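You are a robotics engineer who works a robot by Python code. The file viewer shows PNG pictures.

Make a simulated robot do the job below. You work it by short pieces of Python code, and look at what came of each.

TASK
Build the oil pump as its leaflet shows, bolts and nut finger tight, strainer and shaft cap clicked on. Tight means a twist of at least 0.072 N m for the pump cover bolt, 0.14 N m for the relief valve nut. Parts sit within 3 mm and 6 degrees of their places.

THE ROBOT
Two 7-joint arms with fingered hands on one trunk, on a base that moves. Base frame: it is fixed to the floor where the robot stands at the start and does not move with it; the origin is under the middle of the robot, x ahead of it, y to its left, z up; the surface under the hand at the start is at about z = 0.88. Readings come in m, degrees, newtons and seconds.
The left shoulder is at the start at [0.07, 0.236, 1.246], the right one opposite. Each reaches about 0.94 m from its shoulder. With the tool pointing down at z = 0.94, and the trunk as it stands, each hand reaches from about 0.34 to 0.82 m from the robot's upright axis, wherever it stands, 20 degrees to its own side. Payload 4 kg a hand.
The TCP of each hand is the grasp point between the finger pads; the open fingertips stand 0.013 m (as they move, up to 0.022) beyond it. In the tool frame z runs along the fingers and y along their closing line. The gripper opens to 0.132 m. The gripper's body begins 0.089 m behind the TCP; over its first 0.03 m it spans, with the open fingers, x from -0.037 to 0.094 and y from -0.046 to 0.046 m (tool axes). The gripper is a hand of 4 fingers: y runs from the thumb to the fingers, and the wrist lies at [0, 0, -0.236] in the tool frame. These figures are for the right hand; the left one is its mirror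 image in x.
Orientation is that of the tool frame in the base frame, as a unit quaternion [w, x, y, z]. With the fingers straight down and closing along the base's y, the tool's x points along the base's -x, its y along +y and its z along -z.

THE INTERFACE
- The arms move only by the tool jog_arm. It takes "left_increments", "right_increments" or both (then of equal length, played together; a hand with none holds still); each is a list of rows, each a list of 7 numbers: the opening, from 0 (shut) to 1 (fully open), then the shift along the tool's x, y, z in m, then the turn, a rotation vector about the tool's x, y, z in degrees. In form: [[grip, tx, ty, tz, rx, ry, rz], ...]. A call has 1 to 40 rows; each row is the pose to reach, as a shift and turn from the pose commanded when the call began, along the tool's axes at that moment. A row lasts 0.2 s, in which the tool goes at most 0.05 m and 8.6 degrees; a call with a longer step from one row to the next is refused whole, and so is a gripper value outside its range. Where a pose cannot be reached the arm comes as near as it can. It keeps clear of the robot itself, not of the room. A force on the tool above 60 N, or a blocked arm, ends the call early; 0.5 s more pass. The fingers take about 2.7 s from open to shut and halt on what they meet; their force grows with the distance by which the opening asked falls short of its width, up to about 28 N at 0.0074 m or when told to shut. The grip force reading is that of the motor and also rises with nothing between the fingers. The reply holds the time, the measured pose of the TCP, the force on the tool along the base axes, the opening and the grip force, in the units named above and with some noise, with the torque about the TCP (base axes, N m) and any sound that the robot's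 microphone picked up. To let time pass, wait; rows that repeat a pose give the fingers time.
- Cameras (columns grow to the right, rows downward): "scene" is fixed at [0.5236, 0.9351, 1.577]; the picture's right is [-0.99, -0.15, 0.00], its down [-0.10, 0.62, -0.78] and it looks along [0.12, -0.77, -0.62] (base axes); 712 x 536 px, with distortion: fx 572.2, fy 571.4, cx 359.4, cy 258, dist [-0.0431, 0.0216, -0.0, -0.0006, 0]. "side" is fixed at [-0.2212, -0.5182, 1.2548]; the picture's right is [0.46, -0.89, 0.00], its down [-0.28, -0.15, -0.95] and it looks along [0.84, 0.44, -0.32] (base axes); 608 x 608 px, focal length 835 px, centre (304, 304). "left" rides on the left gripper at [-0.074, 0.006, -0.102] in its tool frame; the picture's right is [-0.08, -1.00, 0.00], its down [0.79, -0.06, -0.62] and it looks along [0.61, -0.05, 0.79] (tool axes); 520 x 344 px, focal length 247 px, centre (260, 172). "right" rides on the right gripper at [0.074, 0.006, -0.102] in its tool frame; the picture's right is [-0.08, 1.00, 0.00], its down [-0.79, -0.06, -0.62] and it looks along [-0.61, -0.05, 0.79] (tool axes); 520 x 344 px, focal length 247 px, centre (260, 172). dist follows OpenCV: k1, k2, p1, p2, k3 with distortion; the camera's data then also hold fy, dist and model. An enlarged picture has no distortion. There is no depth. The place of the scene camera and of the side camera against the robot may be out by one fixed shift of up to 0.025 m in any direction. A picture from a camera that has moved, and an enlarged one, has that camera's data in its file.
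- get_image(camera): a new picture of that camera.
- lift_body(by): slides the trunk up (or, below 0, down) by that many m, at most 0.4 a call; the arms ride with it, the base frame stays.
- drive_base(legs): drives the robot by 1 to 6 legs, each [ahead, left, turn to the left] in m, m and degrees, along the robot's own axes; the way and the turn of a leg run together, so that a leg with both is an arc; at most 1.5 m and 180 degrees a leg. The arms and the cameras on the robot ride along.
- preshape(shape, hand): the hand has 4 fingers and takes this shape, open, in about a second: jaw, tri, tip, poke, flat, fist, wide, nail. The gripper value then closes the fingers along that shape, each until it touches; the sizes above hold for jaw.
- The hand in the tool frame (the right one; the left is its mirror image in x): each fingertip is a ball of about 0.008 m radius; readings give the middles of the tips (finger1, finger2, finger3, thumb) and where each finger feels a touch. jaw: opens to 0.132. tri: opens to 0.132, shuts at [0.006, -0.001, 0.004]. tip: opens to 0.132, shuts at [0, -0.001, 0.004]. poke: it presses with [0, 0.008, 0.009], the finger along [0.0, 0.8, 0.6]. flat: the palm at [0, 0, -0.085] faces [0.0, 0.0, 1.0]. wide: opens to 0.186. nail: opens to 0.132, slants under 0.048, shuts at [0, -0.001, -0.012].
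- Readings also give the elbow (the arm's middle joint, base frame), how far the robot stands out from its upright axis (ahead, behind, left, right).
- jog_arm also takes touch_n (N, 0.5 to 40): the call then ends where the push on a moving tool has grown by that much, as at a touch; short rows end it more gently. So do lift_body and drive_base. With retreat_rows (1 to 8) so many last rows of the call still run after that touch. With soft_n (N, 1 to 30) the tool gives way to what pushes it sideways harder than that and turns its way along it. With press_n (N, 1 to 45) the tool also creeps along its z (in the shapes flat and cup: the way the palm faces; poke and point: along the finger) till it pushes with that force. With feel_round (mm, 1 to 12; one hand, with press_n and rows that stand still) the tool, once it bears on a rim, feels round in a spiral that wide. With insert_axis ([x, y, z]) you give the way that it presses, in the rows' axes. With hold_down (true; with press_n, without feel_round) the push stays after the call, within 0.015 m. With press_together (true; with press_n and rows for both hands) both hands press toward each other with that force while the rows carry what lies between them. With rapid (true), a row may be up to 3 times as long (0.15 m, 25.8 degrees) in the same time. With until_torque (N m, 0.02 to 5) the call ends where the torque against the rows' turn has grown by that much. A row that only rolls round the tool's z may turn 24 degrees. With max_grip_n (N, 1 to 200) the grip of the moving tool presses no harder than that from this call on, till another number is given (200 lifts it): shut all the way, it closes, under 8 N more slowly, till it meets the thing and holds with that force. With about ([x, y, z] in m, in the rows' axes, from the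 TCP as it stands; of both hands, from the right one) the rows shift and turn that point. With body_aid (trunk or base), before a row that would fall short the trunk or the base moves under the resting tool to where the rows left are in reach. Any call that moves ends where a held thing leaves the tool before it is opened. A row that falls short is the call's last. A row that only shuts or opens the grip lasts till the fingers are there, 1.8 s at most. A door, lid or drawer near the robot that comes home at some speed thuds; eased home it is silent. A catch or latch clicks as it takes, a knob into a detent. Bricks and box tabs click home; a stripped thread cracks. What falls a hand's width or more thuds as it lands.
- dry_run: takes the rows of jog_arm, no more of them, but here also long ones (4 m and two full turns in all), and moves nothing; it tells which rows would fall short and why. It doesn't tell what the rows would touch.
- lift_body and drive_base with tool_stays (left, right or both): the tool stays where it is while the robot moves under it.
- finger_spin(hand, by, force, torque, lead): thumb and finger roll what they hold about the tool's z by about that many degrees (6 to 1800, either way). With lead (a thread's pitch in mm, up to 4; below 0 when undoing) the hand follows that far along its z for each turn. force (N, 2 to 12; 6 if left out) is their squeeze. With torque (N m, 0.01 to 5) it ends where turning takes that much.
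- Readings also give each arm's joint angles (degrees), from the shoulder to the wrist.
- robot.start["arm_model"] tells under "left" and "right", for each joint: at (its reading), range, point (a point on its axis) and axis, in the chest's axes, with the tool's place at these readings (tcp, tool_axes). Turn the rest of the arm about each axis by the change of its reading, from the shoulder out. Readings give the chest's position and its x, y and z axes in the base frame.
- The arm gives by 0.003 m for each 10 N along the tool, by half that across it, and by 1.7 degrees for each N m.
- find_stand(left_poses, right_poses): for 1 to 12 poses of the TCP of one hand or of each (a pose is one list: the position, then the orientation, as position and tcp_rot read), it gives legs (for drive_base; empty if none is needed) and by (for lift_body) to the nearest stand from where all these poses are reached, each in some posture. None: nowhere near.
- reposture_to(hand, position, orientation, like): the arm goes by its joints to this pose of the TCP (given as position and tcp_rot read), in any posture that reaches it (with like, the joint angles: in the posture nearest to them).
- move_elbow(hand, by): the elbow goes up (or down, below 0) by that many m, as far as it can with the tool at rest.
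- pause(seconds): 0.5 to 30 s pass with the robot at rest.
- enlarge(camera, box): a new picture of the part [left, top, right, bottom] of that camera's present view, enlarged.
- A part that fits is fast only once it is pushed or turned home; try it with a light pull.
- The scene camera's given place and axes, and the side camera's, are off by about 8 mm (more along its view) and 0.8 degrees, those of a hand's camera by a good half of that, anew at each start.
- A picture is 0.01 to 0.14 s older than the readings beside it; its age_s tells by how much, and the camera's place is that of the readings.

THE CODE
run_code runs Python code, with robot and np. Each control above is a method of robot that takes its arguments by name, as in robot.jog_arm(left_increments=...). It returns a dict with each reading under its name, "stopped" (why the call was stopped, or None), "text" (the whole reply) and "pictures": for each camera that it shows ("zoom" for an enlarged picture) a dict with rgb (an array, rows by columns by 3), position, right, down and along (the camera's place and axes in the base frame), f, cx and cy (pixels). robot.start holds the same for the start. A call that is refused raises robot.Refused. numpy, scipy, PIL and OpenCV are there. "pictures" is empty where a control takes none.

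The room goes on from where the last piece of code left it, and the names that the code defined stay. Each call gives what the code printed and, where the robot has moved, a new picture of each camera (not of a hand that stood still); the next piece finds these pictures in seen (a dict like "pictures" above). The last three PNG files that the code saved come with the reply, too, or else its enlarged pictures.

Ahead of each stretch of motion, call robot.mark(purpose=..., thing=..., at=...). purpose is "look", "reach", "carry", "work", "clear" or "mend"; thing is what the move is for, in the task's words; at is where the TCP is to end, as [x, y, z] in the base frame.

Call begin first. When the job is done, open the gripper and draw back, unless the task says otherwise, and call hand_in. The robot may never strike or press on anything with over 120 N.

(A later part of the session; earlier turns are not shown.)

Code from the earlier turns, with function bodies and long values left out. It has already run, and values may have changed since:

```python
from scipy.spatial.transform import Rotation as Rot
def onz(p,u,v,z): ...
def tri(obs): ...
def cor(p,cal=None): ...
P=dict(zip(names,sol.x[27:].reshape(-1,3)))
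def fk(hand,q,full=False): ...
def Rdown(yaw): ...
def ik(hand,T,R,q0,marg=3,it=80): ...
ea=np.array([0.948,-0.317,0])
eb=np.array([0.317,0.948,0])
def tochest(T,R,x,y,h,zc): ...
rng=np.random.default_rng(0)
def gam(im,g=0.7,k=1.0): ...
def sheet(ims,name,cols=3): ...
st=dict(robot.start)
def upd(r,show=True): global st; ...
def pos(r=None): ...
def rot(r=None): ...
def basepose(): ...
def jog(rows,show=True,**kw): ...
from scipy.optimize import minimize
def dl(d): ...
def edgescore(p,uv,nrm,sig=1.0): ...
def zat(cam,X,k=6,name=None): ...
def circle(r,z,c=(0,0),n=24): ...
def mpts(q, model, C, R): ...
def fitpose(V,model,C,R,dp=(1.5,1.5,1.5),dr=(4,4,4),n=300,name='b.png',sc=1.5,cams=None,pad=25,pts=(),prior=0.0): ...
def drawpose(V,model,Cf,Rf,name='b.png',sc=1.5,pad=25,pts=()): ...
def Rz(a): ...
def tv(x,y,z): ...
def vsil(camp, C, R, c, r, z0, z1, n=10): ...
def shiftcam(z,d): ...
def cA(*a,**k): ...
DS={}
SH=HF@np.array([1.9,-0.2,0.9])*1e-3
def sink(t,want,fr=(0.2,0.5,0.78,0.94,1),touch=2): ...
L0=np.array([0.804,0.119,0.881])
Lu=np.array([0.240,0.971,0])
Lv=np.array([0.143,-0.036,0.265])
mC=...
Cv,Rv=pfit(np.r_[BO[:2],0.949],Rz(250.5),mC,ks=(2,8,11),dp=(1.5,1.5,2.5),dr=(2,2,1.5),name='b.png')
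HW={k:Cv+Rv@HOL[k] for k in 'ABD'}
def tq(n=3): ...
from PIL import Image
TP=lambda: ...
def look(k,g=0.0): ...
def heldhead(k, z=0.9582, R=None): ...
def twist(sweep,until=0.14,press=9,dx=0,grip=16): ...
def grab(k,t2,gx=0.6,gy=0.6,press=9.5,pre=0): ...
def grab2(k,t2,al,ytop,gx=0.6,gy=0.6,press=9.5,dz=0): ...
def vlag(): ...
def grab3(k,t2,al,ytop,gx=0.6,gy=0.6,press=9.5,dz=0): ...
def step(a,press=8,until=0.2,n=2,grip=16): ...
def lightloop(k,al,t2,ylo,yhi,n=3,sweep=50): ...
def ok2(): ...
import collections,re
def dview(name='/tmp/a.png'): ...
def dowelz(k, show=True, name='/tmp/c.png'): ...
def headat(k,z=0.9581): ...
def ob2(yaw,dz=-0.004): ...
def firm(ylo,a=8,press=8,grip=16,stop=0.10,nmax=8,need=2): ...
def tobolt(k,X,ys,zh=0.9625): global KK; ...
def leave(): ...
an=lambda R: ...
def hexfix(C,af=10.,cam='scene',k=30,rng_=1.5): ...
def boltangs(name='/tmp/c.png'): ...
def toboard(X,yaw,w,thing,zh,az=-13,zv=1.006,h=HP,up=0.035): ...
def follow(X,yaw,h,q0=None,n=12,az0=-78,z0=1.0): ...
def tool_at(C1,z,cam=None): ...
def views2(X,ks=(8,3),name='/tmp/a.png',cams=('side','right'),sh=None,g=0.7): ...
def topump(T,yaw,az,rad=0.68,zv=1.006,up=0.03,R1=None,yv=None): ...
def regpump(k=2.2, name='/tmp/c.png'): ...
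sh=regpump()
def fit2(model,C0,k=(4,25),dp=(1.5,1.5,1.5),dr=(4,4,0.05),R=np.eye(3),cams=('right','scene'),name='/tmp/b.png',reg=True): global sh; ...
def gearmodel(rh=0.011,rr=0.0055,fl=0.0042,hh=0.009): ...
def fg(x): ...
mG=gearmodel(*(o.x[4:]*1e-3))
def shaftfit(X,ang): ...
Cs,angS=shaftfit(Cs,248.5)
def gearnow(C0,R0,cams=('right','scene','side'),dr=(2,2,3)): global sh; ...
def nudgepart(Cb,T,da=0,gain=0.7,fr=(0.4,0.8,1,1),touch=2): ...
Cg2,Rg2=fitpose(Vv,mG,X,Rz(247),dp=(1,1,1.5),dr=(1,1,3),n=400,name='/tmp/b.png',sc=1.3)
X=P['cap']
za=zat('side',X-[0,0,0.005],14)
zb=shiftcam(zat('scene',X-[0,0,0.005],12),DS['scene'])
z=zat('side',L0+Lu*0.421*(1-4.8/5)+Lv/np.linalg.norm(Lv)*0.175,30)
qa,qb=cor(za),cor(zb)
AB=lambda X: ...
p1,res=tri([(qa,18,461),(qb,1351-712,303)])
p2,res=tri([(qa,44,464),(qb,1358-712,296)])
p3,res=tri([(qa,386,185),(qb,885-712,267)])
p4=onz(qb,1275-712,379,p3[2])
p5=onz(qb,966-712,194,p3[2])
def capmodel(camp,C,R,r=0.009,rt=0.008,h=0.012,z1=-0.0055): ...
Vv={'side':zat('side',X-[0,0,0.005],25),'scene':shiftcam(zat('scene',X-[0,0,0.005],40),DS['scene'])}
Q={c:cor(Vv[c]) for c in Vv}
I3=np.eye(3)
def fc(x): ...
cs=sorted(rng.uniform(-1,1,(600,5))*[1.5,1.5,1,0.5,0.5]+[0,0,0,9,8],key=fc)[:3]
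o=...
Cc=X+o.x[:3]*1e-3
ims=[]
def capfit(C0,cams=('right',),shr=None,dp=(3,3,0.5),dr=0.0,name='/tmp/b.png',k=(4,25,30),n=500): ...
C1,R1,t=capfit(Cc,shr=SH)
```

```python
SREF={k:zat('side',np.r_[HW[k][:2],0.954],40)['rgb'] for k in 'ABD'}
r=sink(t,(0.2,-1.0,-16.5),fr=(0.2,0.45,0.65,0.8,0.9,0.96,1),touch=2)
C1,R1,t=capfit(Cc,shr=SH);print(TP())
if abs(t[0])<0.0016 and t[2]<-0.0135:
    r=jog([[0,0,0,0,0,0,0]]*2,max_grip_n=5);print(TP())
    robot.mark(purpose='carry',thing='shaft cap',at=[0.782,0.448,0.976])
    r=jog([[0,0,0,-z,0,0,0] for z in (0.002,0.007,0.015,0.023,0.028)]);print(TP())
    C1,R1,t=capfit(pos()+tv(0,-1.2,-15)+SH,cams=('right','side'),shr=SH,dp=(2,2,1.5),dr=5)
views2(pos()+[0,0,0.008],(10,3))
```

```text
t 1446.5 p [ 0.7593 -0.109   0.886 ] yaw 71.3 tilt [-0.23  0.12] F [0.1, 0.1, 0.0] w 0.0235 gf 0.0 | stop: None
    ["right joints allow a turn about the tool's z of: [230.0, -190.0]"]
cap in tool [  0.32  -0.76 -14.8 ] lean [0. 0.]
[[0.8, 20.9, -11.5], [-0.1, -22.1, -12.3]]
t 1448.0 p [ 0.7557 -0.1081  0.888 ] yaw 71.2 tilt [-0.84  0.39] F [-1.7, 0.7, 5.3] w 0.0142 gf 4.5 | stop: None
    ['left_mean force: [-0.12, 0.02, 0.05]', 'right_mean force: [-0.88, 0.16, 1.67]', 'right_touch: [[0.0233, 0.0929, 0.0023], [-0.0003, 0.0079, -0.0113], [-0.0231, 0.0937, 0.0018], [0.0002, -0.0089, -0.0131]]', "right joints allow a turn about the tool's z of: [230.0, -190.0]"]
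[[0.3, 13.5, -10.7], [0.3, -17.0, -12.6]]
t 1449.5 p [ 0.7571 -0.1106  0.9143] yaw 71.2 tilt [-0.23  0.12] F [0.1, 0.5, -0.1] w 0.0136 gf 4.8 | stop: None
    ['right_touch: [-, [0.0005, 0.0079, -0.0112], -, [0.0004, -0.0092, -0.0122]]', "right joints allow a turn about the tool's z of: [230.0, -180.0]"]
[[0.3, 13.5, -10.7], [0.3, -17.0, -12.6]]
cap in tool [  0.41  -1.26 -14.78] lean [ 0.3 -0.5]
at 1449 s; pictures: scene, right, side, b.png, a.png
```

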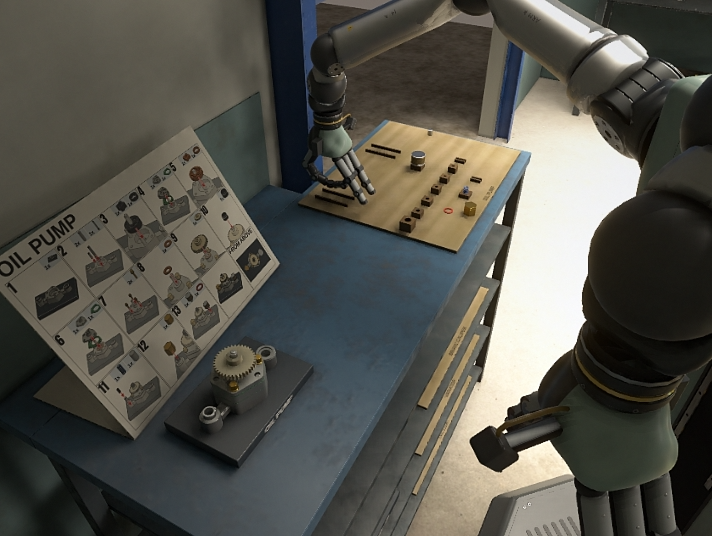

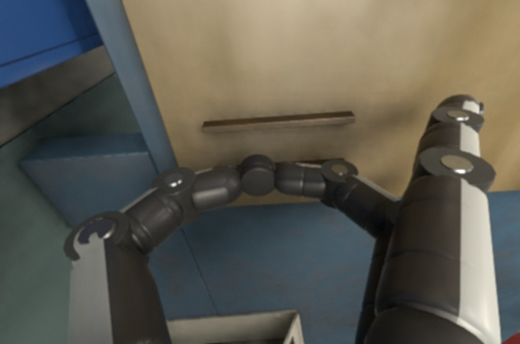

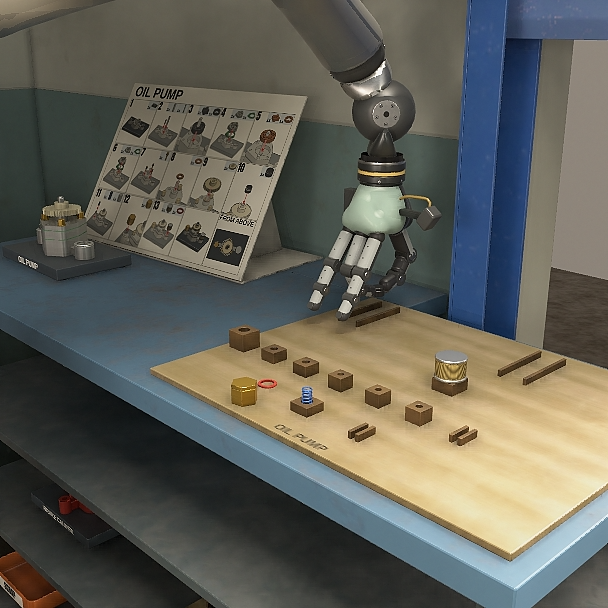

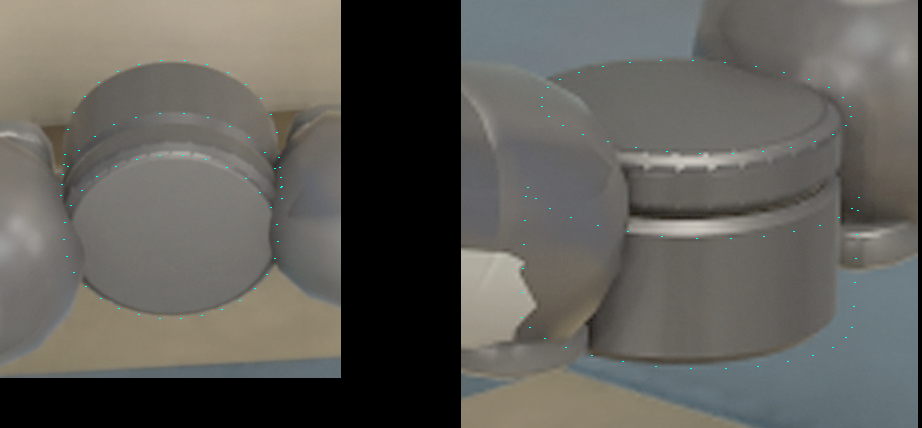

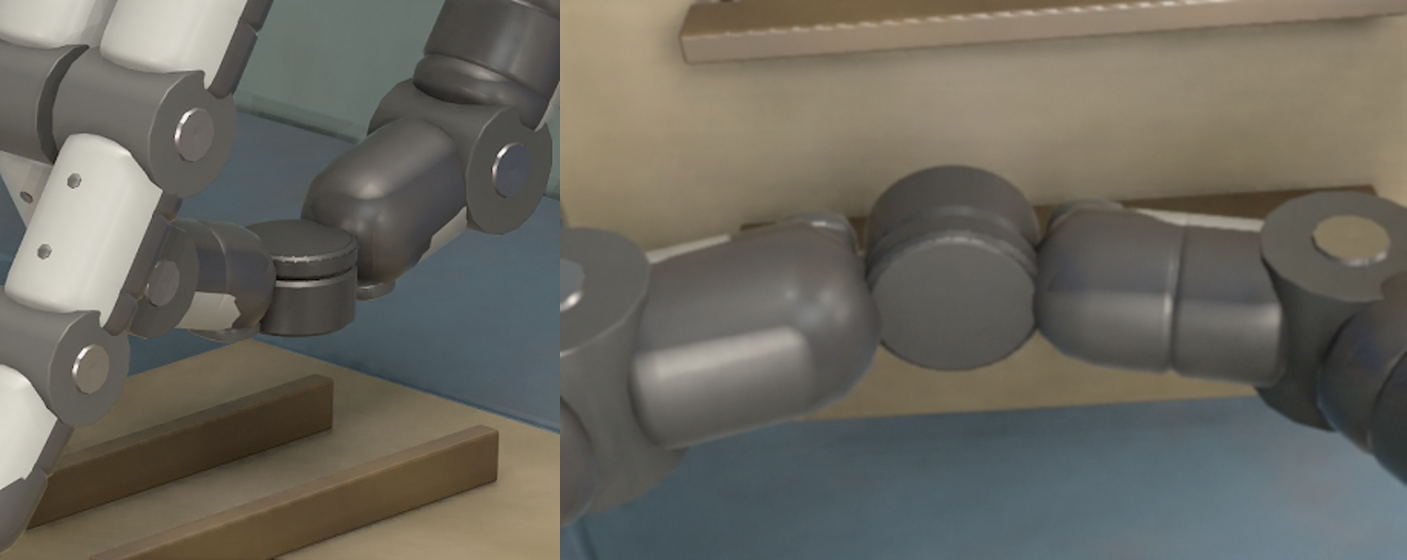

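```python
tC=t.copy();SHB=np.array([0.002,-0.0007,-0.001])
T=Cs-SHB-Rdown(102)@tC*[1,1,0];T[2]=0.9905
r=topump(T,102,-36,zv=1.006,yv=66)
upd(robot.pause(seconds=0.5),False)
def reggear(name='/tmp/c.png'):
    z=zat('right',Cg2-SHB,2.5);q=cor(z);M=[cA(0.011,0,(0,0),36),circle(0.011,-0.009,(0,0),36)+('near',)];M2=list(mC)
    f=lambda x,sig:-(edgescore(z,*mpts(q,M,Cg2-SHB-x*1e-3,I3),sig).mean()+edgescore(z,*mpts(q,M2,Cv-SHB-x*1e-3,Rv),sig).mean())*(1-0.02*(x[2]/0.8)**2)
    g=np.arange(-4,4.1,0.5);c=min(([i,j,0] for i in g for j in g),key=lambda x:f(np.array(x),2.0))
    o=minimize(f,np.array(c,float),args=(1.0,),method='Nelder-Mead',options=dict(initial_simplex=np.array(c)+np.vstack([np.zeros(3),0.3*np.eye(3)]),xatol=0.01))
    s_=SHB+o.x*1e-3;drawpose({'right':z},M,Cg2-s_,I3,name,1.6,80);print('shift',(s_*1e3).round(2),round(-o.fun,3));return s_
Cg2=np.r_[(Cg2[:2]+Cs[:2])/2,0.9794]
sh=reggear()
def capnow(C0,cams=('right','scene','side')):
    C,R,t=capfit(C0,cams=cams,shr=sh,dp=(2,2,1.5),dr=4);Cb=C+R@np.array([0,0,-0.012]);print('bottom-shaft',((Cb-Cs)*1e3).round(2));return C,R,Cb
C2,R2,Cb=capnow(pos()+rot()@tC+sh)
```

```text
t 1451.8 p [ 0.6364 -0.0608  1.0062] yaw 66.5 tilt [ 0.22 -0.13] F [-0.6, -0.6, 0.2] w 0.0136 gf 5.3 | stop: None
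    ['right_touch: [-, [0.0002, 0.0077, -0.0114], -, [-0.0003, -0.0087, -0.0127]]', "right joints allow a turn about the tool's z of: [200.0, -150.0]"]
t 1454.2 p [0.7651 0.3732 1.0063] yaw 105.4 tilt [0.32 0.04] F [1.0, -0.5, -0.3] w 0.0135 gf 5.1 | stop: None
    ['right_touch: [-, [0.0, 0.0084, -0.0114], -, [0.0001, -0.0095, -0.0133]]']
t 1456.7 p [0.7799 0.4483 0.9904] yaw 102.2 tilt [-0.2   0.31] F [0.1, 0.6, -0.5] w 0.0135 gf 4.7 | stop: None
    ['right_touch: [-, [0.0001, 0.0075, -0.0113], -, [-0.0002, -0.0093, -0.0134]]', "right joints allow a turn about the tool's z of: [200.0, -170.0]"]
shift [ 1.05 -0.64 -1.25] 0.494
cap in tool [  0.99  -1.14 -15.43] lean [ 1.4 -1.5]
bottom-shaft [0.39 0.22 3.15]
at 1457 s; pictures: scene, right, left, side, c.png, b.png
```

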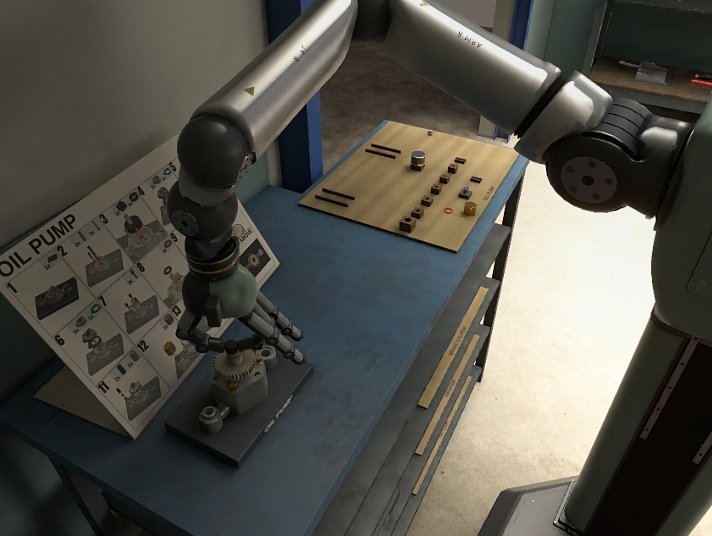

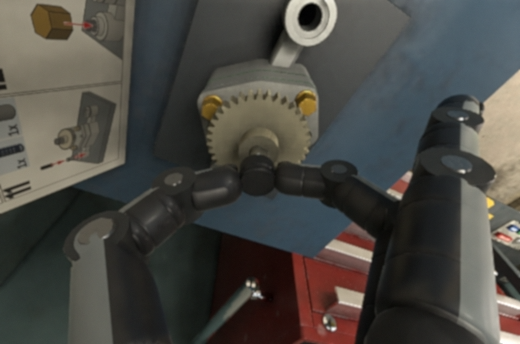

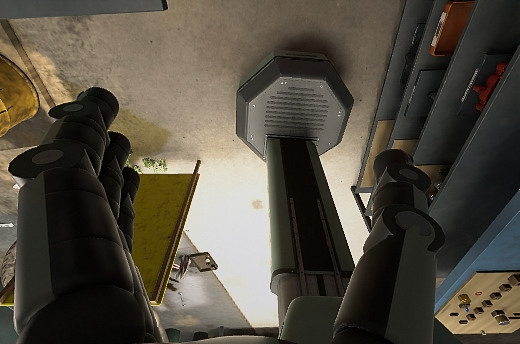

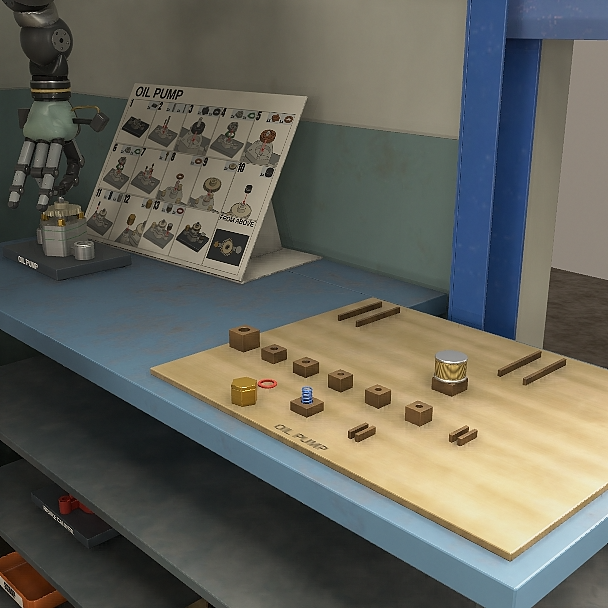

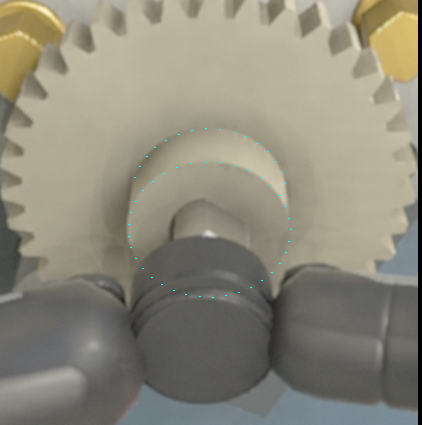

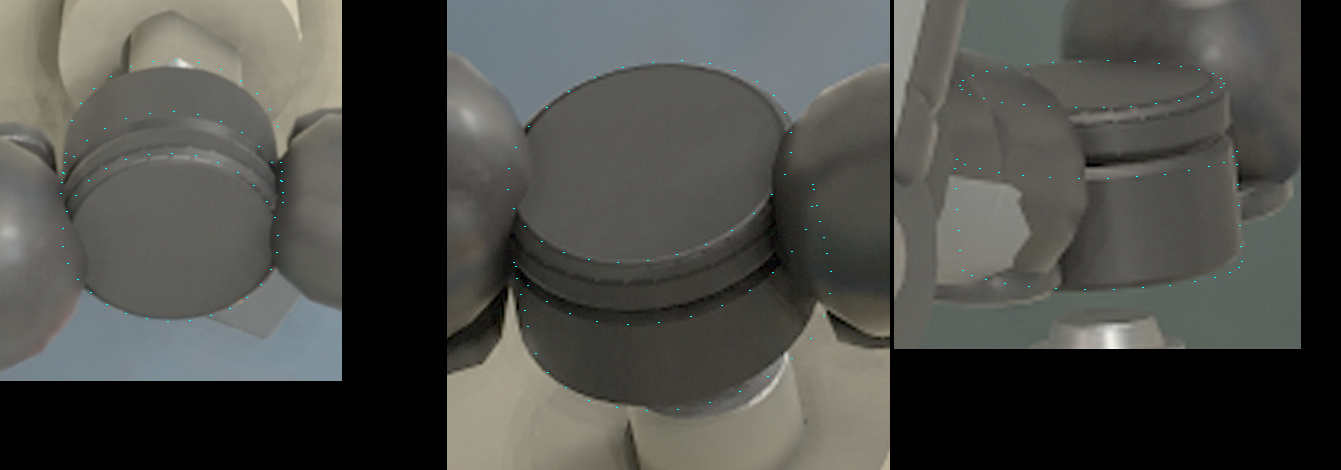

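```python
z0=pos()[2]
r=jog([[0]+dl([0,0,-z])+[0,0,0] for z in (0.002,0.004,0.006,0.008,0.010,0.012,0.0135)],touch_n=4);print(TP(),(z0-pos()[2])*1e3)
views2(np.r_[Cs[:2],0.987],(25,18),cams=('side','scene'),g=0.6)
```

```text
t 1459.1 p [0.7798 0.4497 0.9791] yaw 102.2 tilt [-0.18  0.14] F [0.1, 0.8, 0.3] w 0.0106 gf 4.7 | stop: stopped in row 7 (right hand): the force on the tool changed by as much as was asked; the commanded pose now lies on the row's line, as far along as the tool got
    ['right_touch: [-, [0.0011, 0.0068, -0.0044], -, [0.0016, -0.0104, -0.0052]]', "right joints allow a turn about the tool's z of: [200.0, -170.0]", "stopped in row 7 (right hand): the force on the tool changed by as much as was asked; the commanded pose now lies on the row's line, as far along as the tool got"]
[[0.2, 12.3, -11.2], [0.1, -15.6, -12.6]] 10.500000000000064
at 1459 s; pictures: scene, right, side, a.png
```

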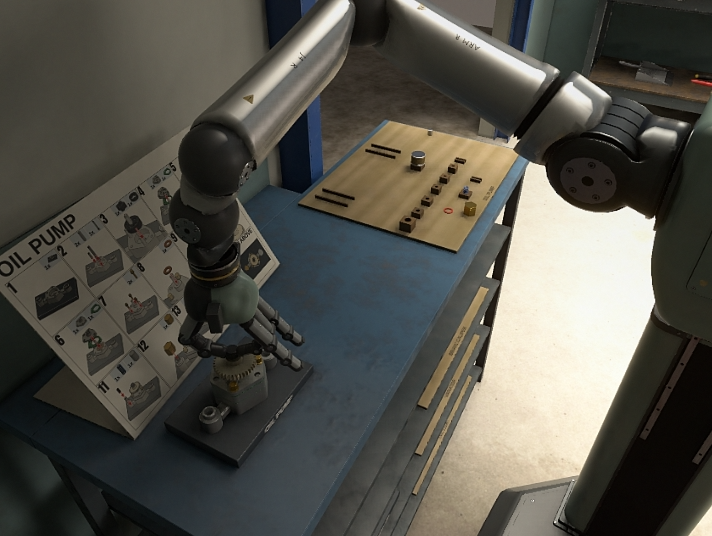

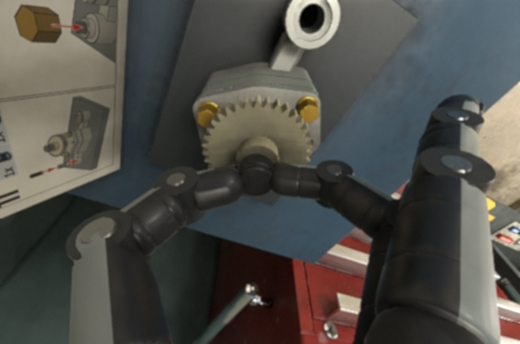

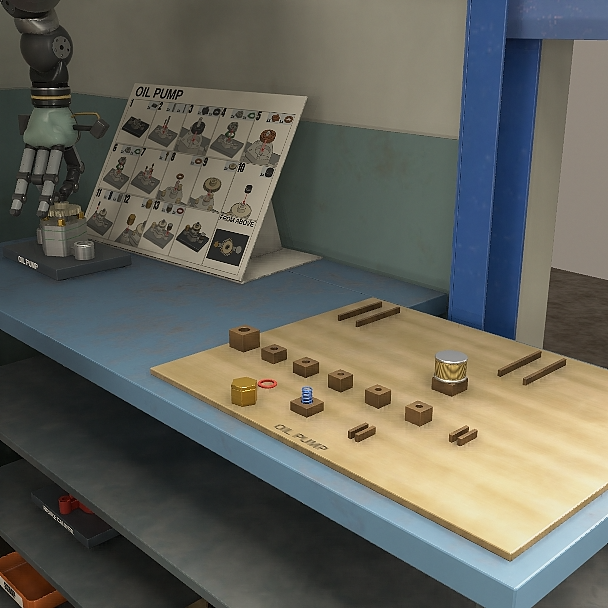

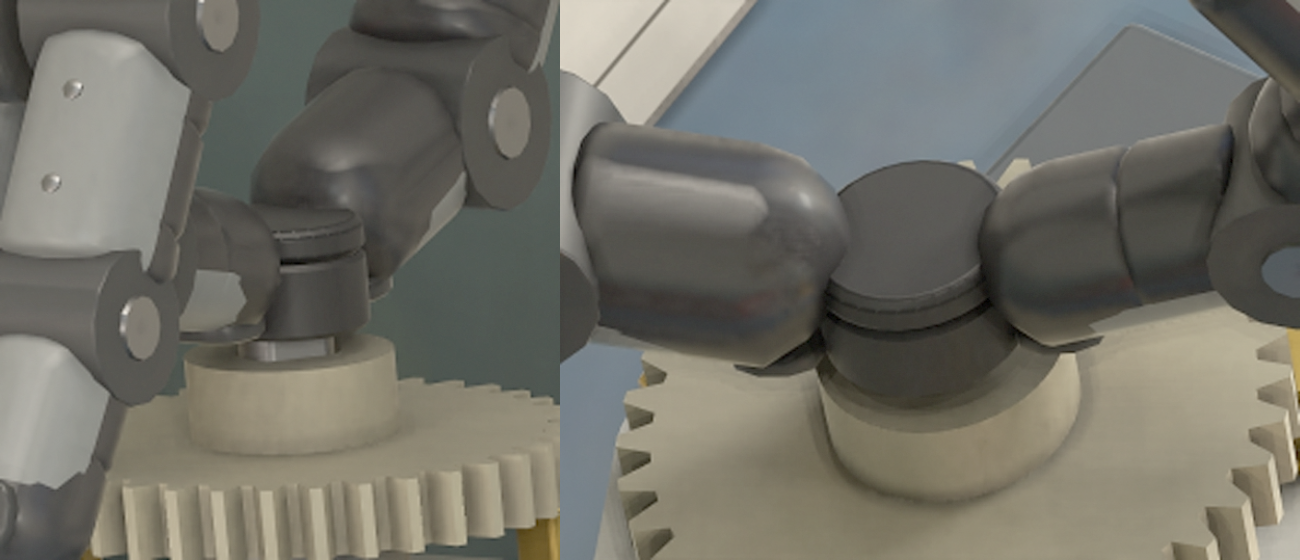

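```python
g=0.017/0.132
robot.mark(purpose='work',thing='shaft cap',at=[0.781,0.449,0.989])
r=jog([[g,0,0,0,0,0,0],[g,0,0,-0.007,0,0,0],[g,0,0,-0.0145,0,0,0],[0.008/0.132,0,0,-0.016,0,0,0],[0,0,0,-0.016,0,0,0]],max_grip_n=8);print(TP())
upd(robot.pause(seconds=0.5),False);sh=reggear()
print((rot().T@(np.r_[Cs[:2],0.9945]-sh-pos())*1e3).round(2))
views2(np.r_[Cs[:2],0.992],(25,18),cams=('side','scene'),g=0.6)
```

```text
t 1462.2 p [0.7795 0.4498 0.9966] yaw 102.2 tilt [-0.2   0.31] F [1.0, -0.5, 0.0] w 0.0 gf 8.3 | stop: None
    ["right joints allow a turn about the tool's z of: [200.0, -170.0]"]
[[0.9, 4.7, -11.5], [0.4, -9.3, -12.1]]
shift [ 2.49 -3.09 -1.24] 0.449
[-0.41 -2.51  0.85]
at 1463 s; pictures: scene, right, side, c.png, a.png
```

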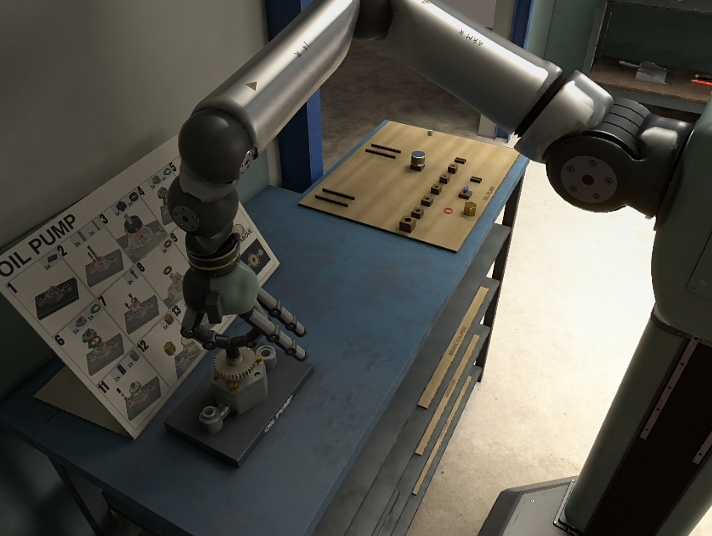

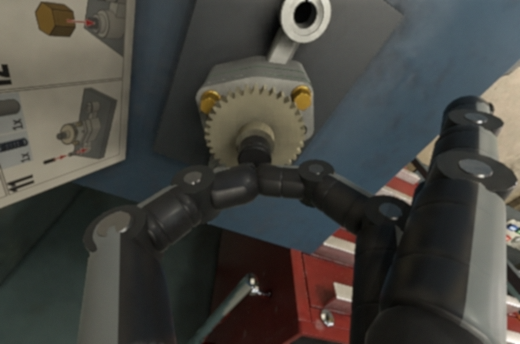

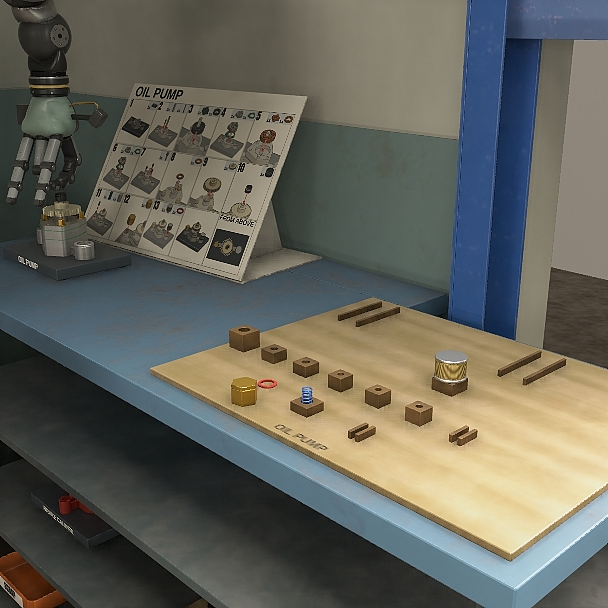

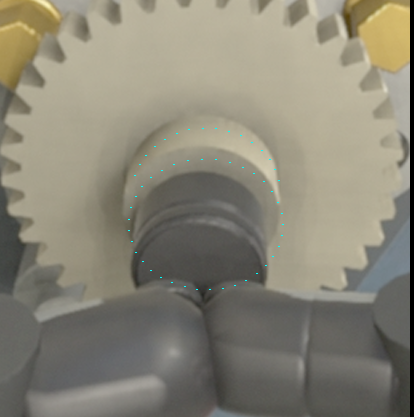

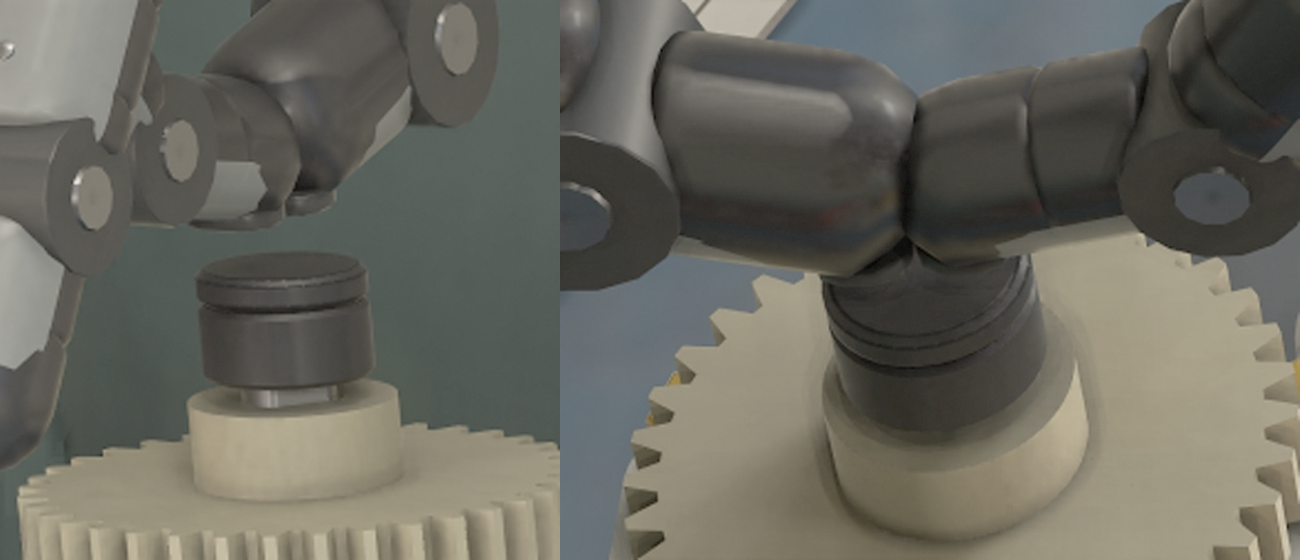

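```python
z0=pos()[2]
r=jog([[0,0,0,z,0,0,0] for z in (0.003,0.0045,0.005,0.005,0.005,0.005)],press_n=16,max_grip_n=8);print((z0-pos()[2])*1e3,TP())
print([l for l in r['text'].split('\n') if re.search('sound|heard|click|crack|thud',l,re.I)])
views2(np.r_[Cs[:2],0.988],(25,18),cams=('side','scene'),g=0.6)
```

```text
t 1464.0 p [0.7802 0.4504 0.987 ] yaw 102.1 tilt [0.22 0.27] F [-0.9, -2.2, 15.6] w 0.0 gf 8.4 | stop: None
    ['left_mean force: [-0.17, -0.19, 0.2]', 'right_mean force: [0.06, -2.05, 15.9]', "right joints allow a turn about the tool's z of: [200.0, -170.0]", 'heard: snap']
9.600000000000053 [[-1.0, 4.0, -13.5], [-1.1, -8.1, -14.4]]
['heard: snap']
at 1464 s; pictures: scene, right, side, a.png
```

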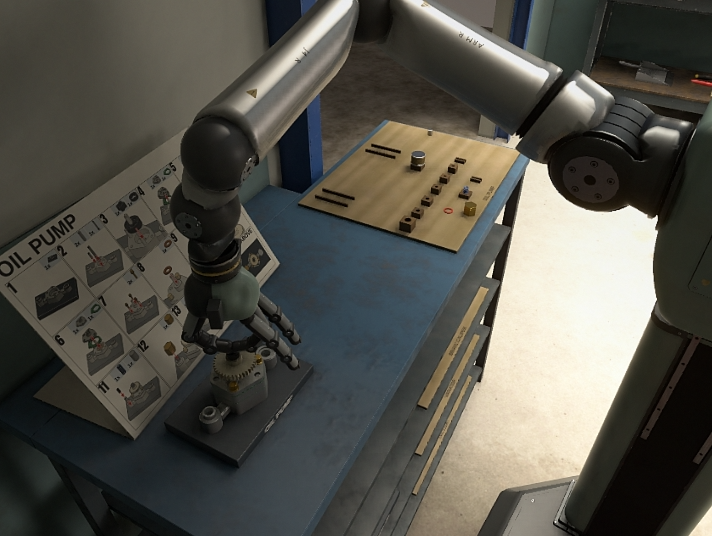

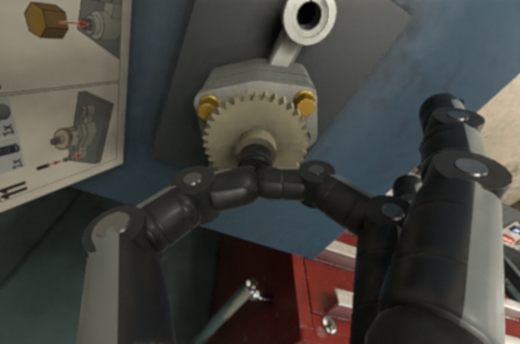

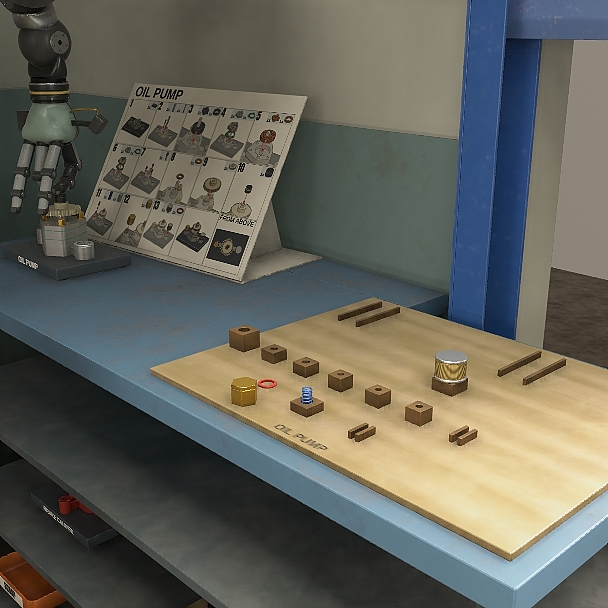

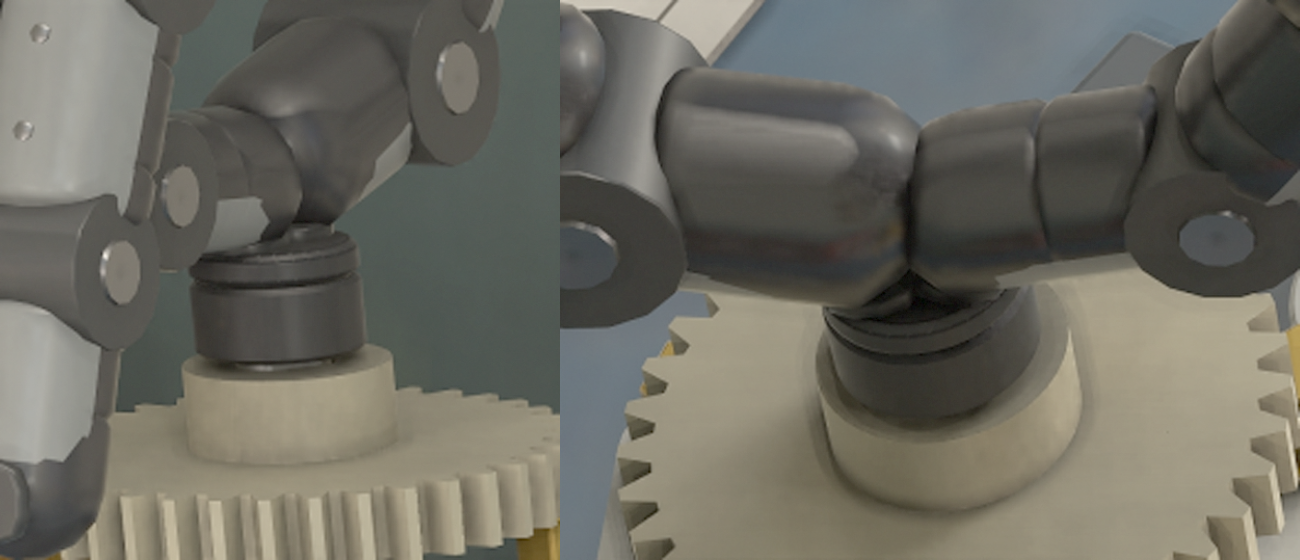

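```python
robot.mark(purpose='clear',thing='shaft cap',at=[float(v) for v in pos()+[0,0,0.022]])
r=jog([[g_,0,0,-z,0,0,0] for g_,z in ((0,0.006),(0.008/0.132,0.015),(0.016/0.132,0.024))],max_grip_n=5)
Xp=np.array([0.558,-0.457,0.897]);Xs=np.array([0.45,-0.17,0.905])
ims=[gam(zat('side',Xp,16)['rgb'],0.7),gam(zat('scene',Xp,30)['rgb'],0.7),gam(zat('side',Xs,14)['rgb'],0.7),gam(zat('scene',Xs,25)['rgb'],0.7)]
sheet(ims,'/tmp/a.png',2)
Xl=L0+Lu*0.421*(1-0.75/5)+Lv/np.linalg.norm(Lv)*0.092
Xl2=L0+Lu*0.421*(1-0.35/5)+Lv/np.linalg.norm(Lv)*0.05
sheet([gam(zat('scene',Xl,14)['rgb'],0.5),gam(zat('scene',Xl2,14)['rgb'],0.5)],'/tmp/b.png',2)
```

```text
t 1465.1 p [0.7799 0.4504 1.0037] yaw 102.1 tilt [-0.18  0.14] F [-0.7, -1.0, 0.6] w 0.0125 gf 0.1 | stop: None
    ["right joints allow a turn about the tool's z of: [190.0, -170.0]"]
at 1465 s; pictures: scene, right, side, a.png, b.png
```

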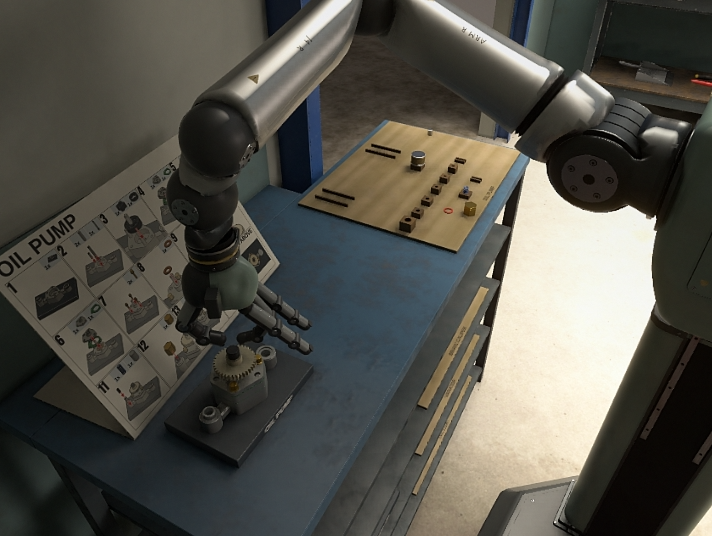

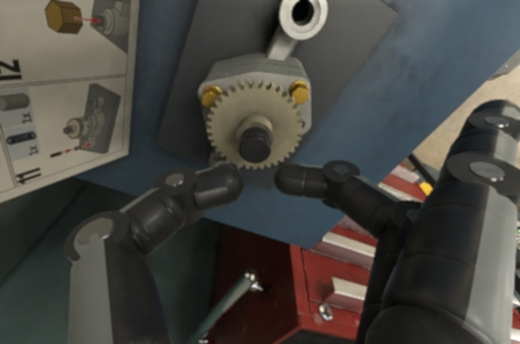

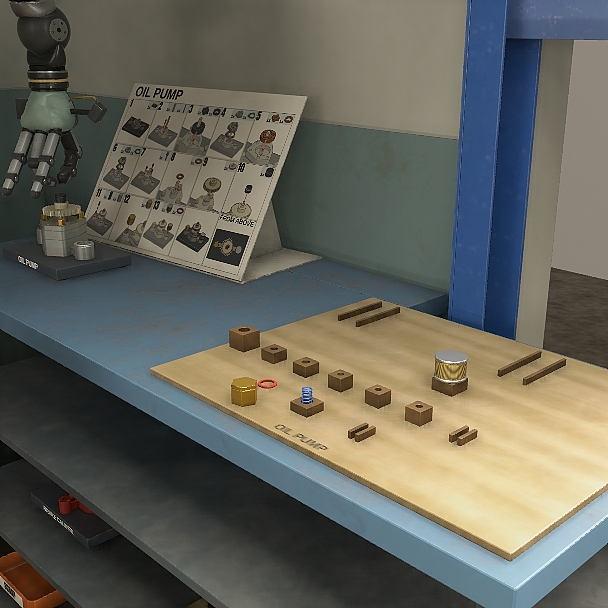

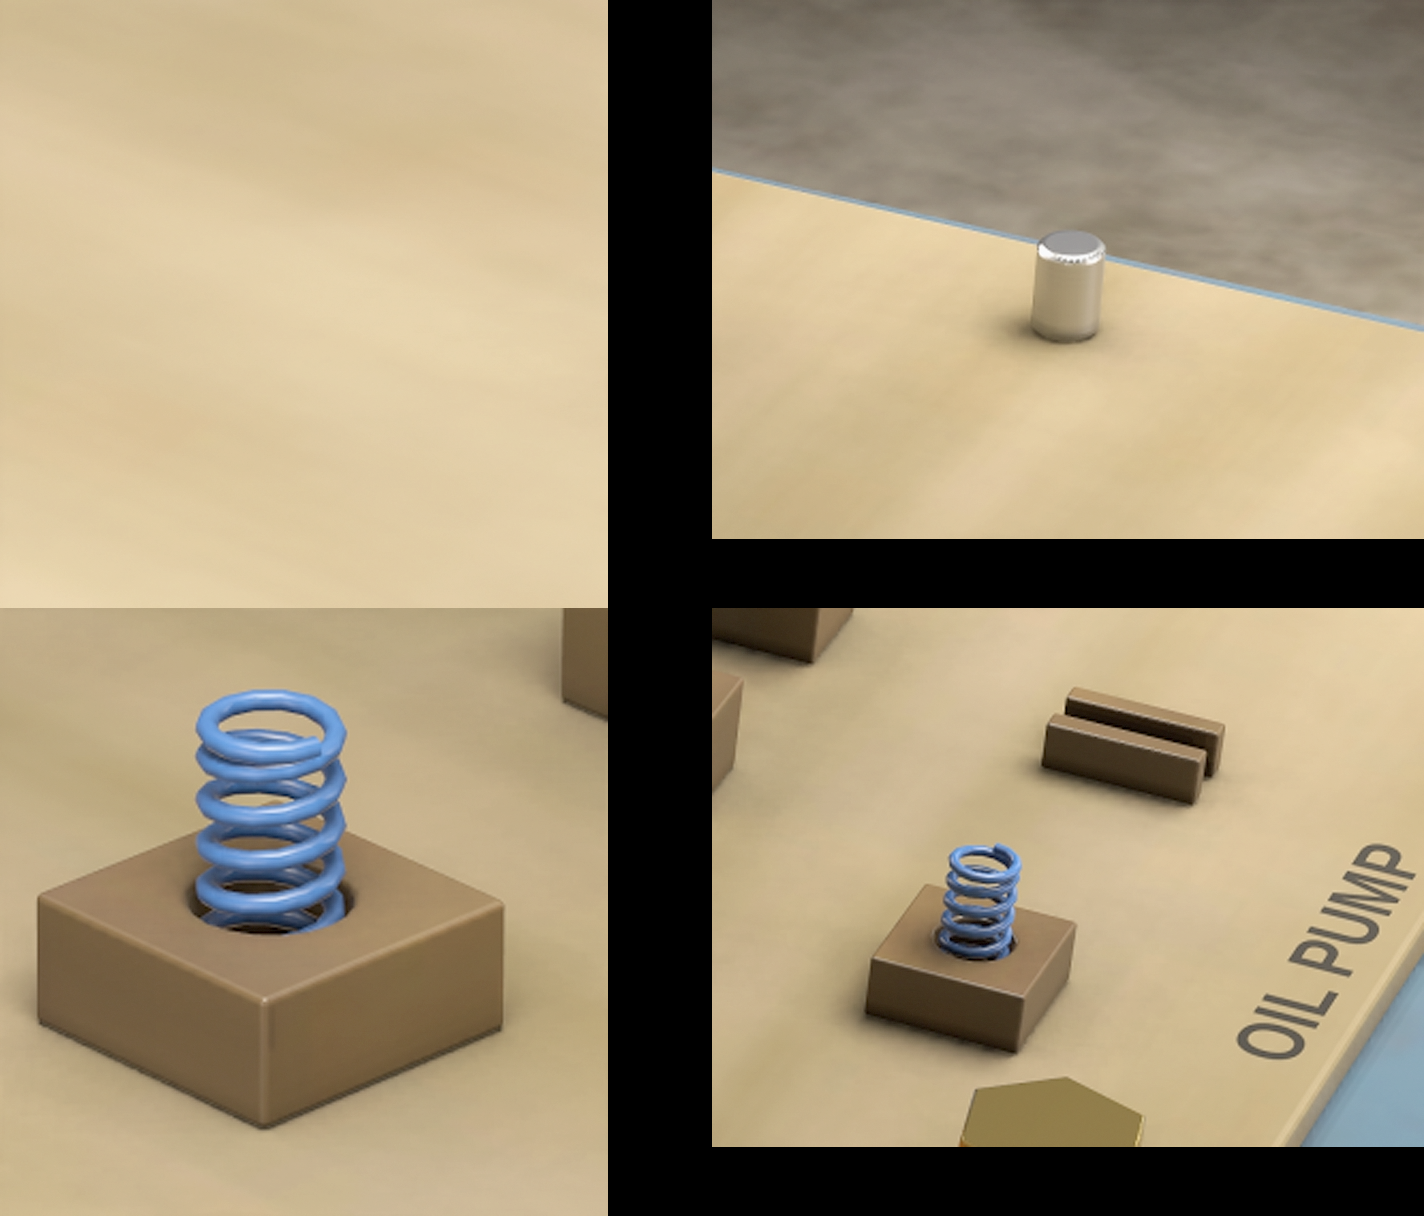

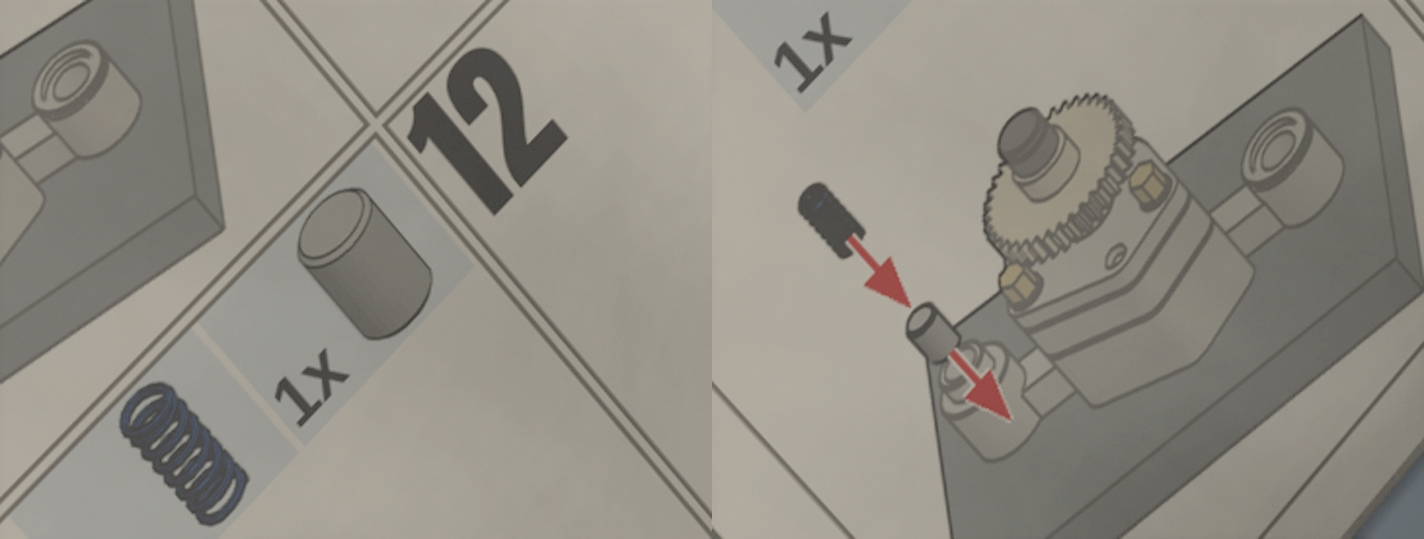

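```python
z=shiftcam(zat('scene',Xp,30),DS['scene']);q=cor(z)
Xb=onz(q,1065.5-712,326,0.8885);Xt=onz(q,1071-712,243,0.9045);dist=(Xb-q['position'])@q['along'];print(Xb,Xt,'dia',68*dist/q['f']*1e3)
for h in (15,16,17,18): print(h,onz(q,1071-712,243,0.8885+h*1e-3)-Xb)
za=zat('side',Xs,14);zb=shiftcam(zat('scene',Xs,25),DS['scene']);qa,qb=cor(za),cor(zb)
Xst,res=tri([(qa,271,724-608),(qb,985.5-712,861-608)]);Xsh,res2=tri([(qa,270,900-608),(qb,976-712,940-608)]);print('spring top',Xst,res,'hole',Xsh,res2,'dia',150*((Xst-qa['position'])@qa['along'])/qa['f']*1e3)
XR=Cv+Rz(an(Rv)-251.0+360)@(P['bRel']-np.array([0.7865,0.4492,0.9486]));print(XR)
zr_=shiftcam(zat('scene',XR-[0,0,0.008],16),DS['scene']);zs_=zat('side',XR-[0,0,0.01],14)
sheet([gam(zr_['rgb'],0.7),gam(zs_['rgb'],0.7)],'/tmp/a.png',2)
```

```text
[ 0.5576 -0.4526  0.8885] [ 0.5579 -0.4522  0.9045] dia 11.95454177338344
15 [ 0.0003 -0.0017  0.015 ]
16 [0.0003 0.0004 0.016 ]
17 [0.0002 0.0025 0.017 ]
18 [0.0002 0.0046 0.018 ]
spring top [ 0.4629 -0.1609  0.9122] [np.float64(0.00012205588971845203), np.float64(0.00012205588971831925)] hole [ 0.4627 -0.1609  0.8986] [np.float64(9.396075517756817e-05), np.float64(9.396075517764262e-05)] dia 10.561309898998022
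[0.806  0.5097 0.9322]
at 1465 s; pictures: a.png
```

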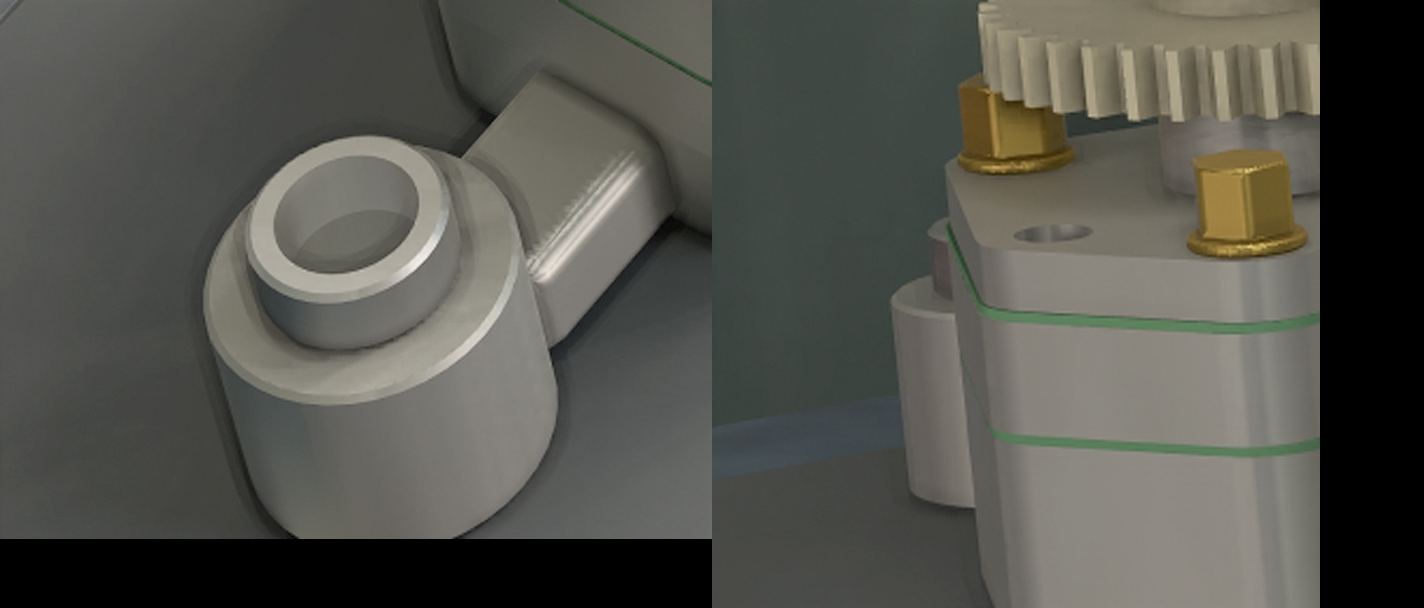

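```python
P['plunger']=np.array([0.5578,-0.4524,0.9045]);P['spring']=np.array([0.4628,-0.1609,0.9125])
Vv={'scene':shiftcam(zat('scene',XR-[0,0,0.004],25),DS['scene']),'side':zat('side',XR-[0,0,0.01],25)};Q={c:cor(Vv[c]) for c in Vv}
def relmodel(camp,C,p,side=False):
    rb,rs,hs,rB=np.array(p)*1e-3
    if side: return vsil(camp,C,I3,(0,0),rs,-hs+0.0015,-0.0012,5)[1:]+vsil(camp,C,I3,(0,0),rB,-hs-0.018,-hs-0.0015,10)[1:]+vsil(camp,C,I3,(0,0),rs,-hs+0.0015,-0.0012,5)[:1]+vsil(camp,C,I3,(0,0),rB,-hs-0.018,-hs-0.0015,10)[:1]
    return [cA(rb,0,(0,0),30),circle(rs,-0.0008,(0,0),30)+('near',),circle(rs,-hs,(0,0),30)+('near',),circle(rB,-hs-0.0008,(0,0),40)+('near',)]+vsil(camp,C,I3,(0,0),rB,-hs-0.015,-hs-0.002,6)
def fr_(x):
    C=XR+np.r_[x[:2],0]*1e-3;return -edgescore(Vv['scene'],*mpts(Q['scene'],relmodel(Q['scene']['position'],C,x[2:]),C,I3),1.3).mean()
cs=sorted(rng.uniform(-1,1,(1500,6))*[2,2,0.3,0.4,0.8,0.5]+[0,0,6.4,9,8,14],key=fr_)[:4]
o=min((minimize(fr_,c,method='Nelder-Mead',options=dict(initial_simplex=c+np.vstack([np.zeros(6),0.15*np.eye(6)]),xatol=0.01)) for c in cs),key=lambda o:o.fun)
CR=XR+np.r_[o.x[:2],0]*1e-3;RP=o.x[2:];print(CR,RP.round(2))
ims=[]
for c in Vv: drawpose({c:Vv[c]},relmodel(Q[c]['position'],CR,RP,c=='side'),CR,I3,'/tmp/b.png',1.5,40);ims.append(np.array(Image.open('/tmp/b.png')))
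sheet(ims,'/tmp/b.png',2)
B0=basepose();BP=B0[:2]-0.15*eb[:2]
for h in (15,22,28):
    q=np.array(st['right_joint angles']);Tc,Rc=tochest(np.r_[P['plunger'][:2],0.889],Rdown(30),BP[0],BP[1],h,1.248);t0,R0_=fk('right',q)[:2];rv=Rot.from_matrix(Rc@R0_.T).as_rotvec()
    for f in np.linspace(0,1,12)[1:]: q,e=ik('right',t0+(Tc-t0)*f,Rot.from_rotvec(rv*f).as_matrix()@R0_,q)
    print(h,q.round(),round(e,4))
print(B0,BP)
```

```text
[0.8059 0.5095 0.9322] [ 6.38  8.98  7.99 14.  ]
15 [-27. 105. -11.  66. -59.  27. -29.] 0.0001
22 [  9. 106. -51.  69. -55.  29. -28.] 0.0
28 [ 23. 110. -75.  71. -46.  33. -25.] 0.0
[ 0.0872  0.3328 64.4   ] [0.0396 0.1906]
at 1465 s; pictures: b.png
```

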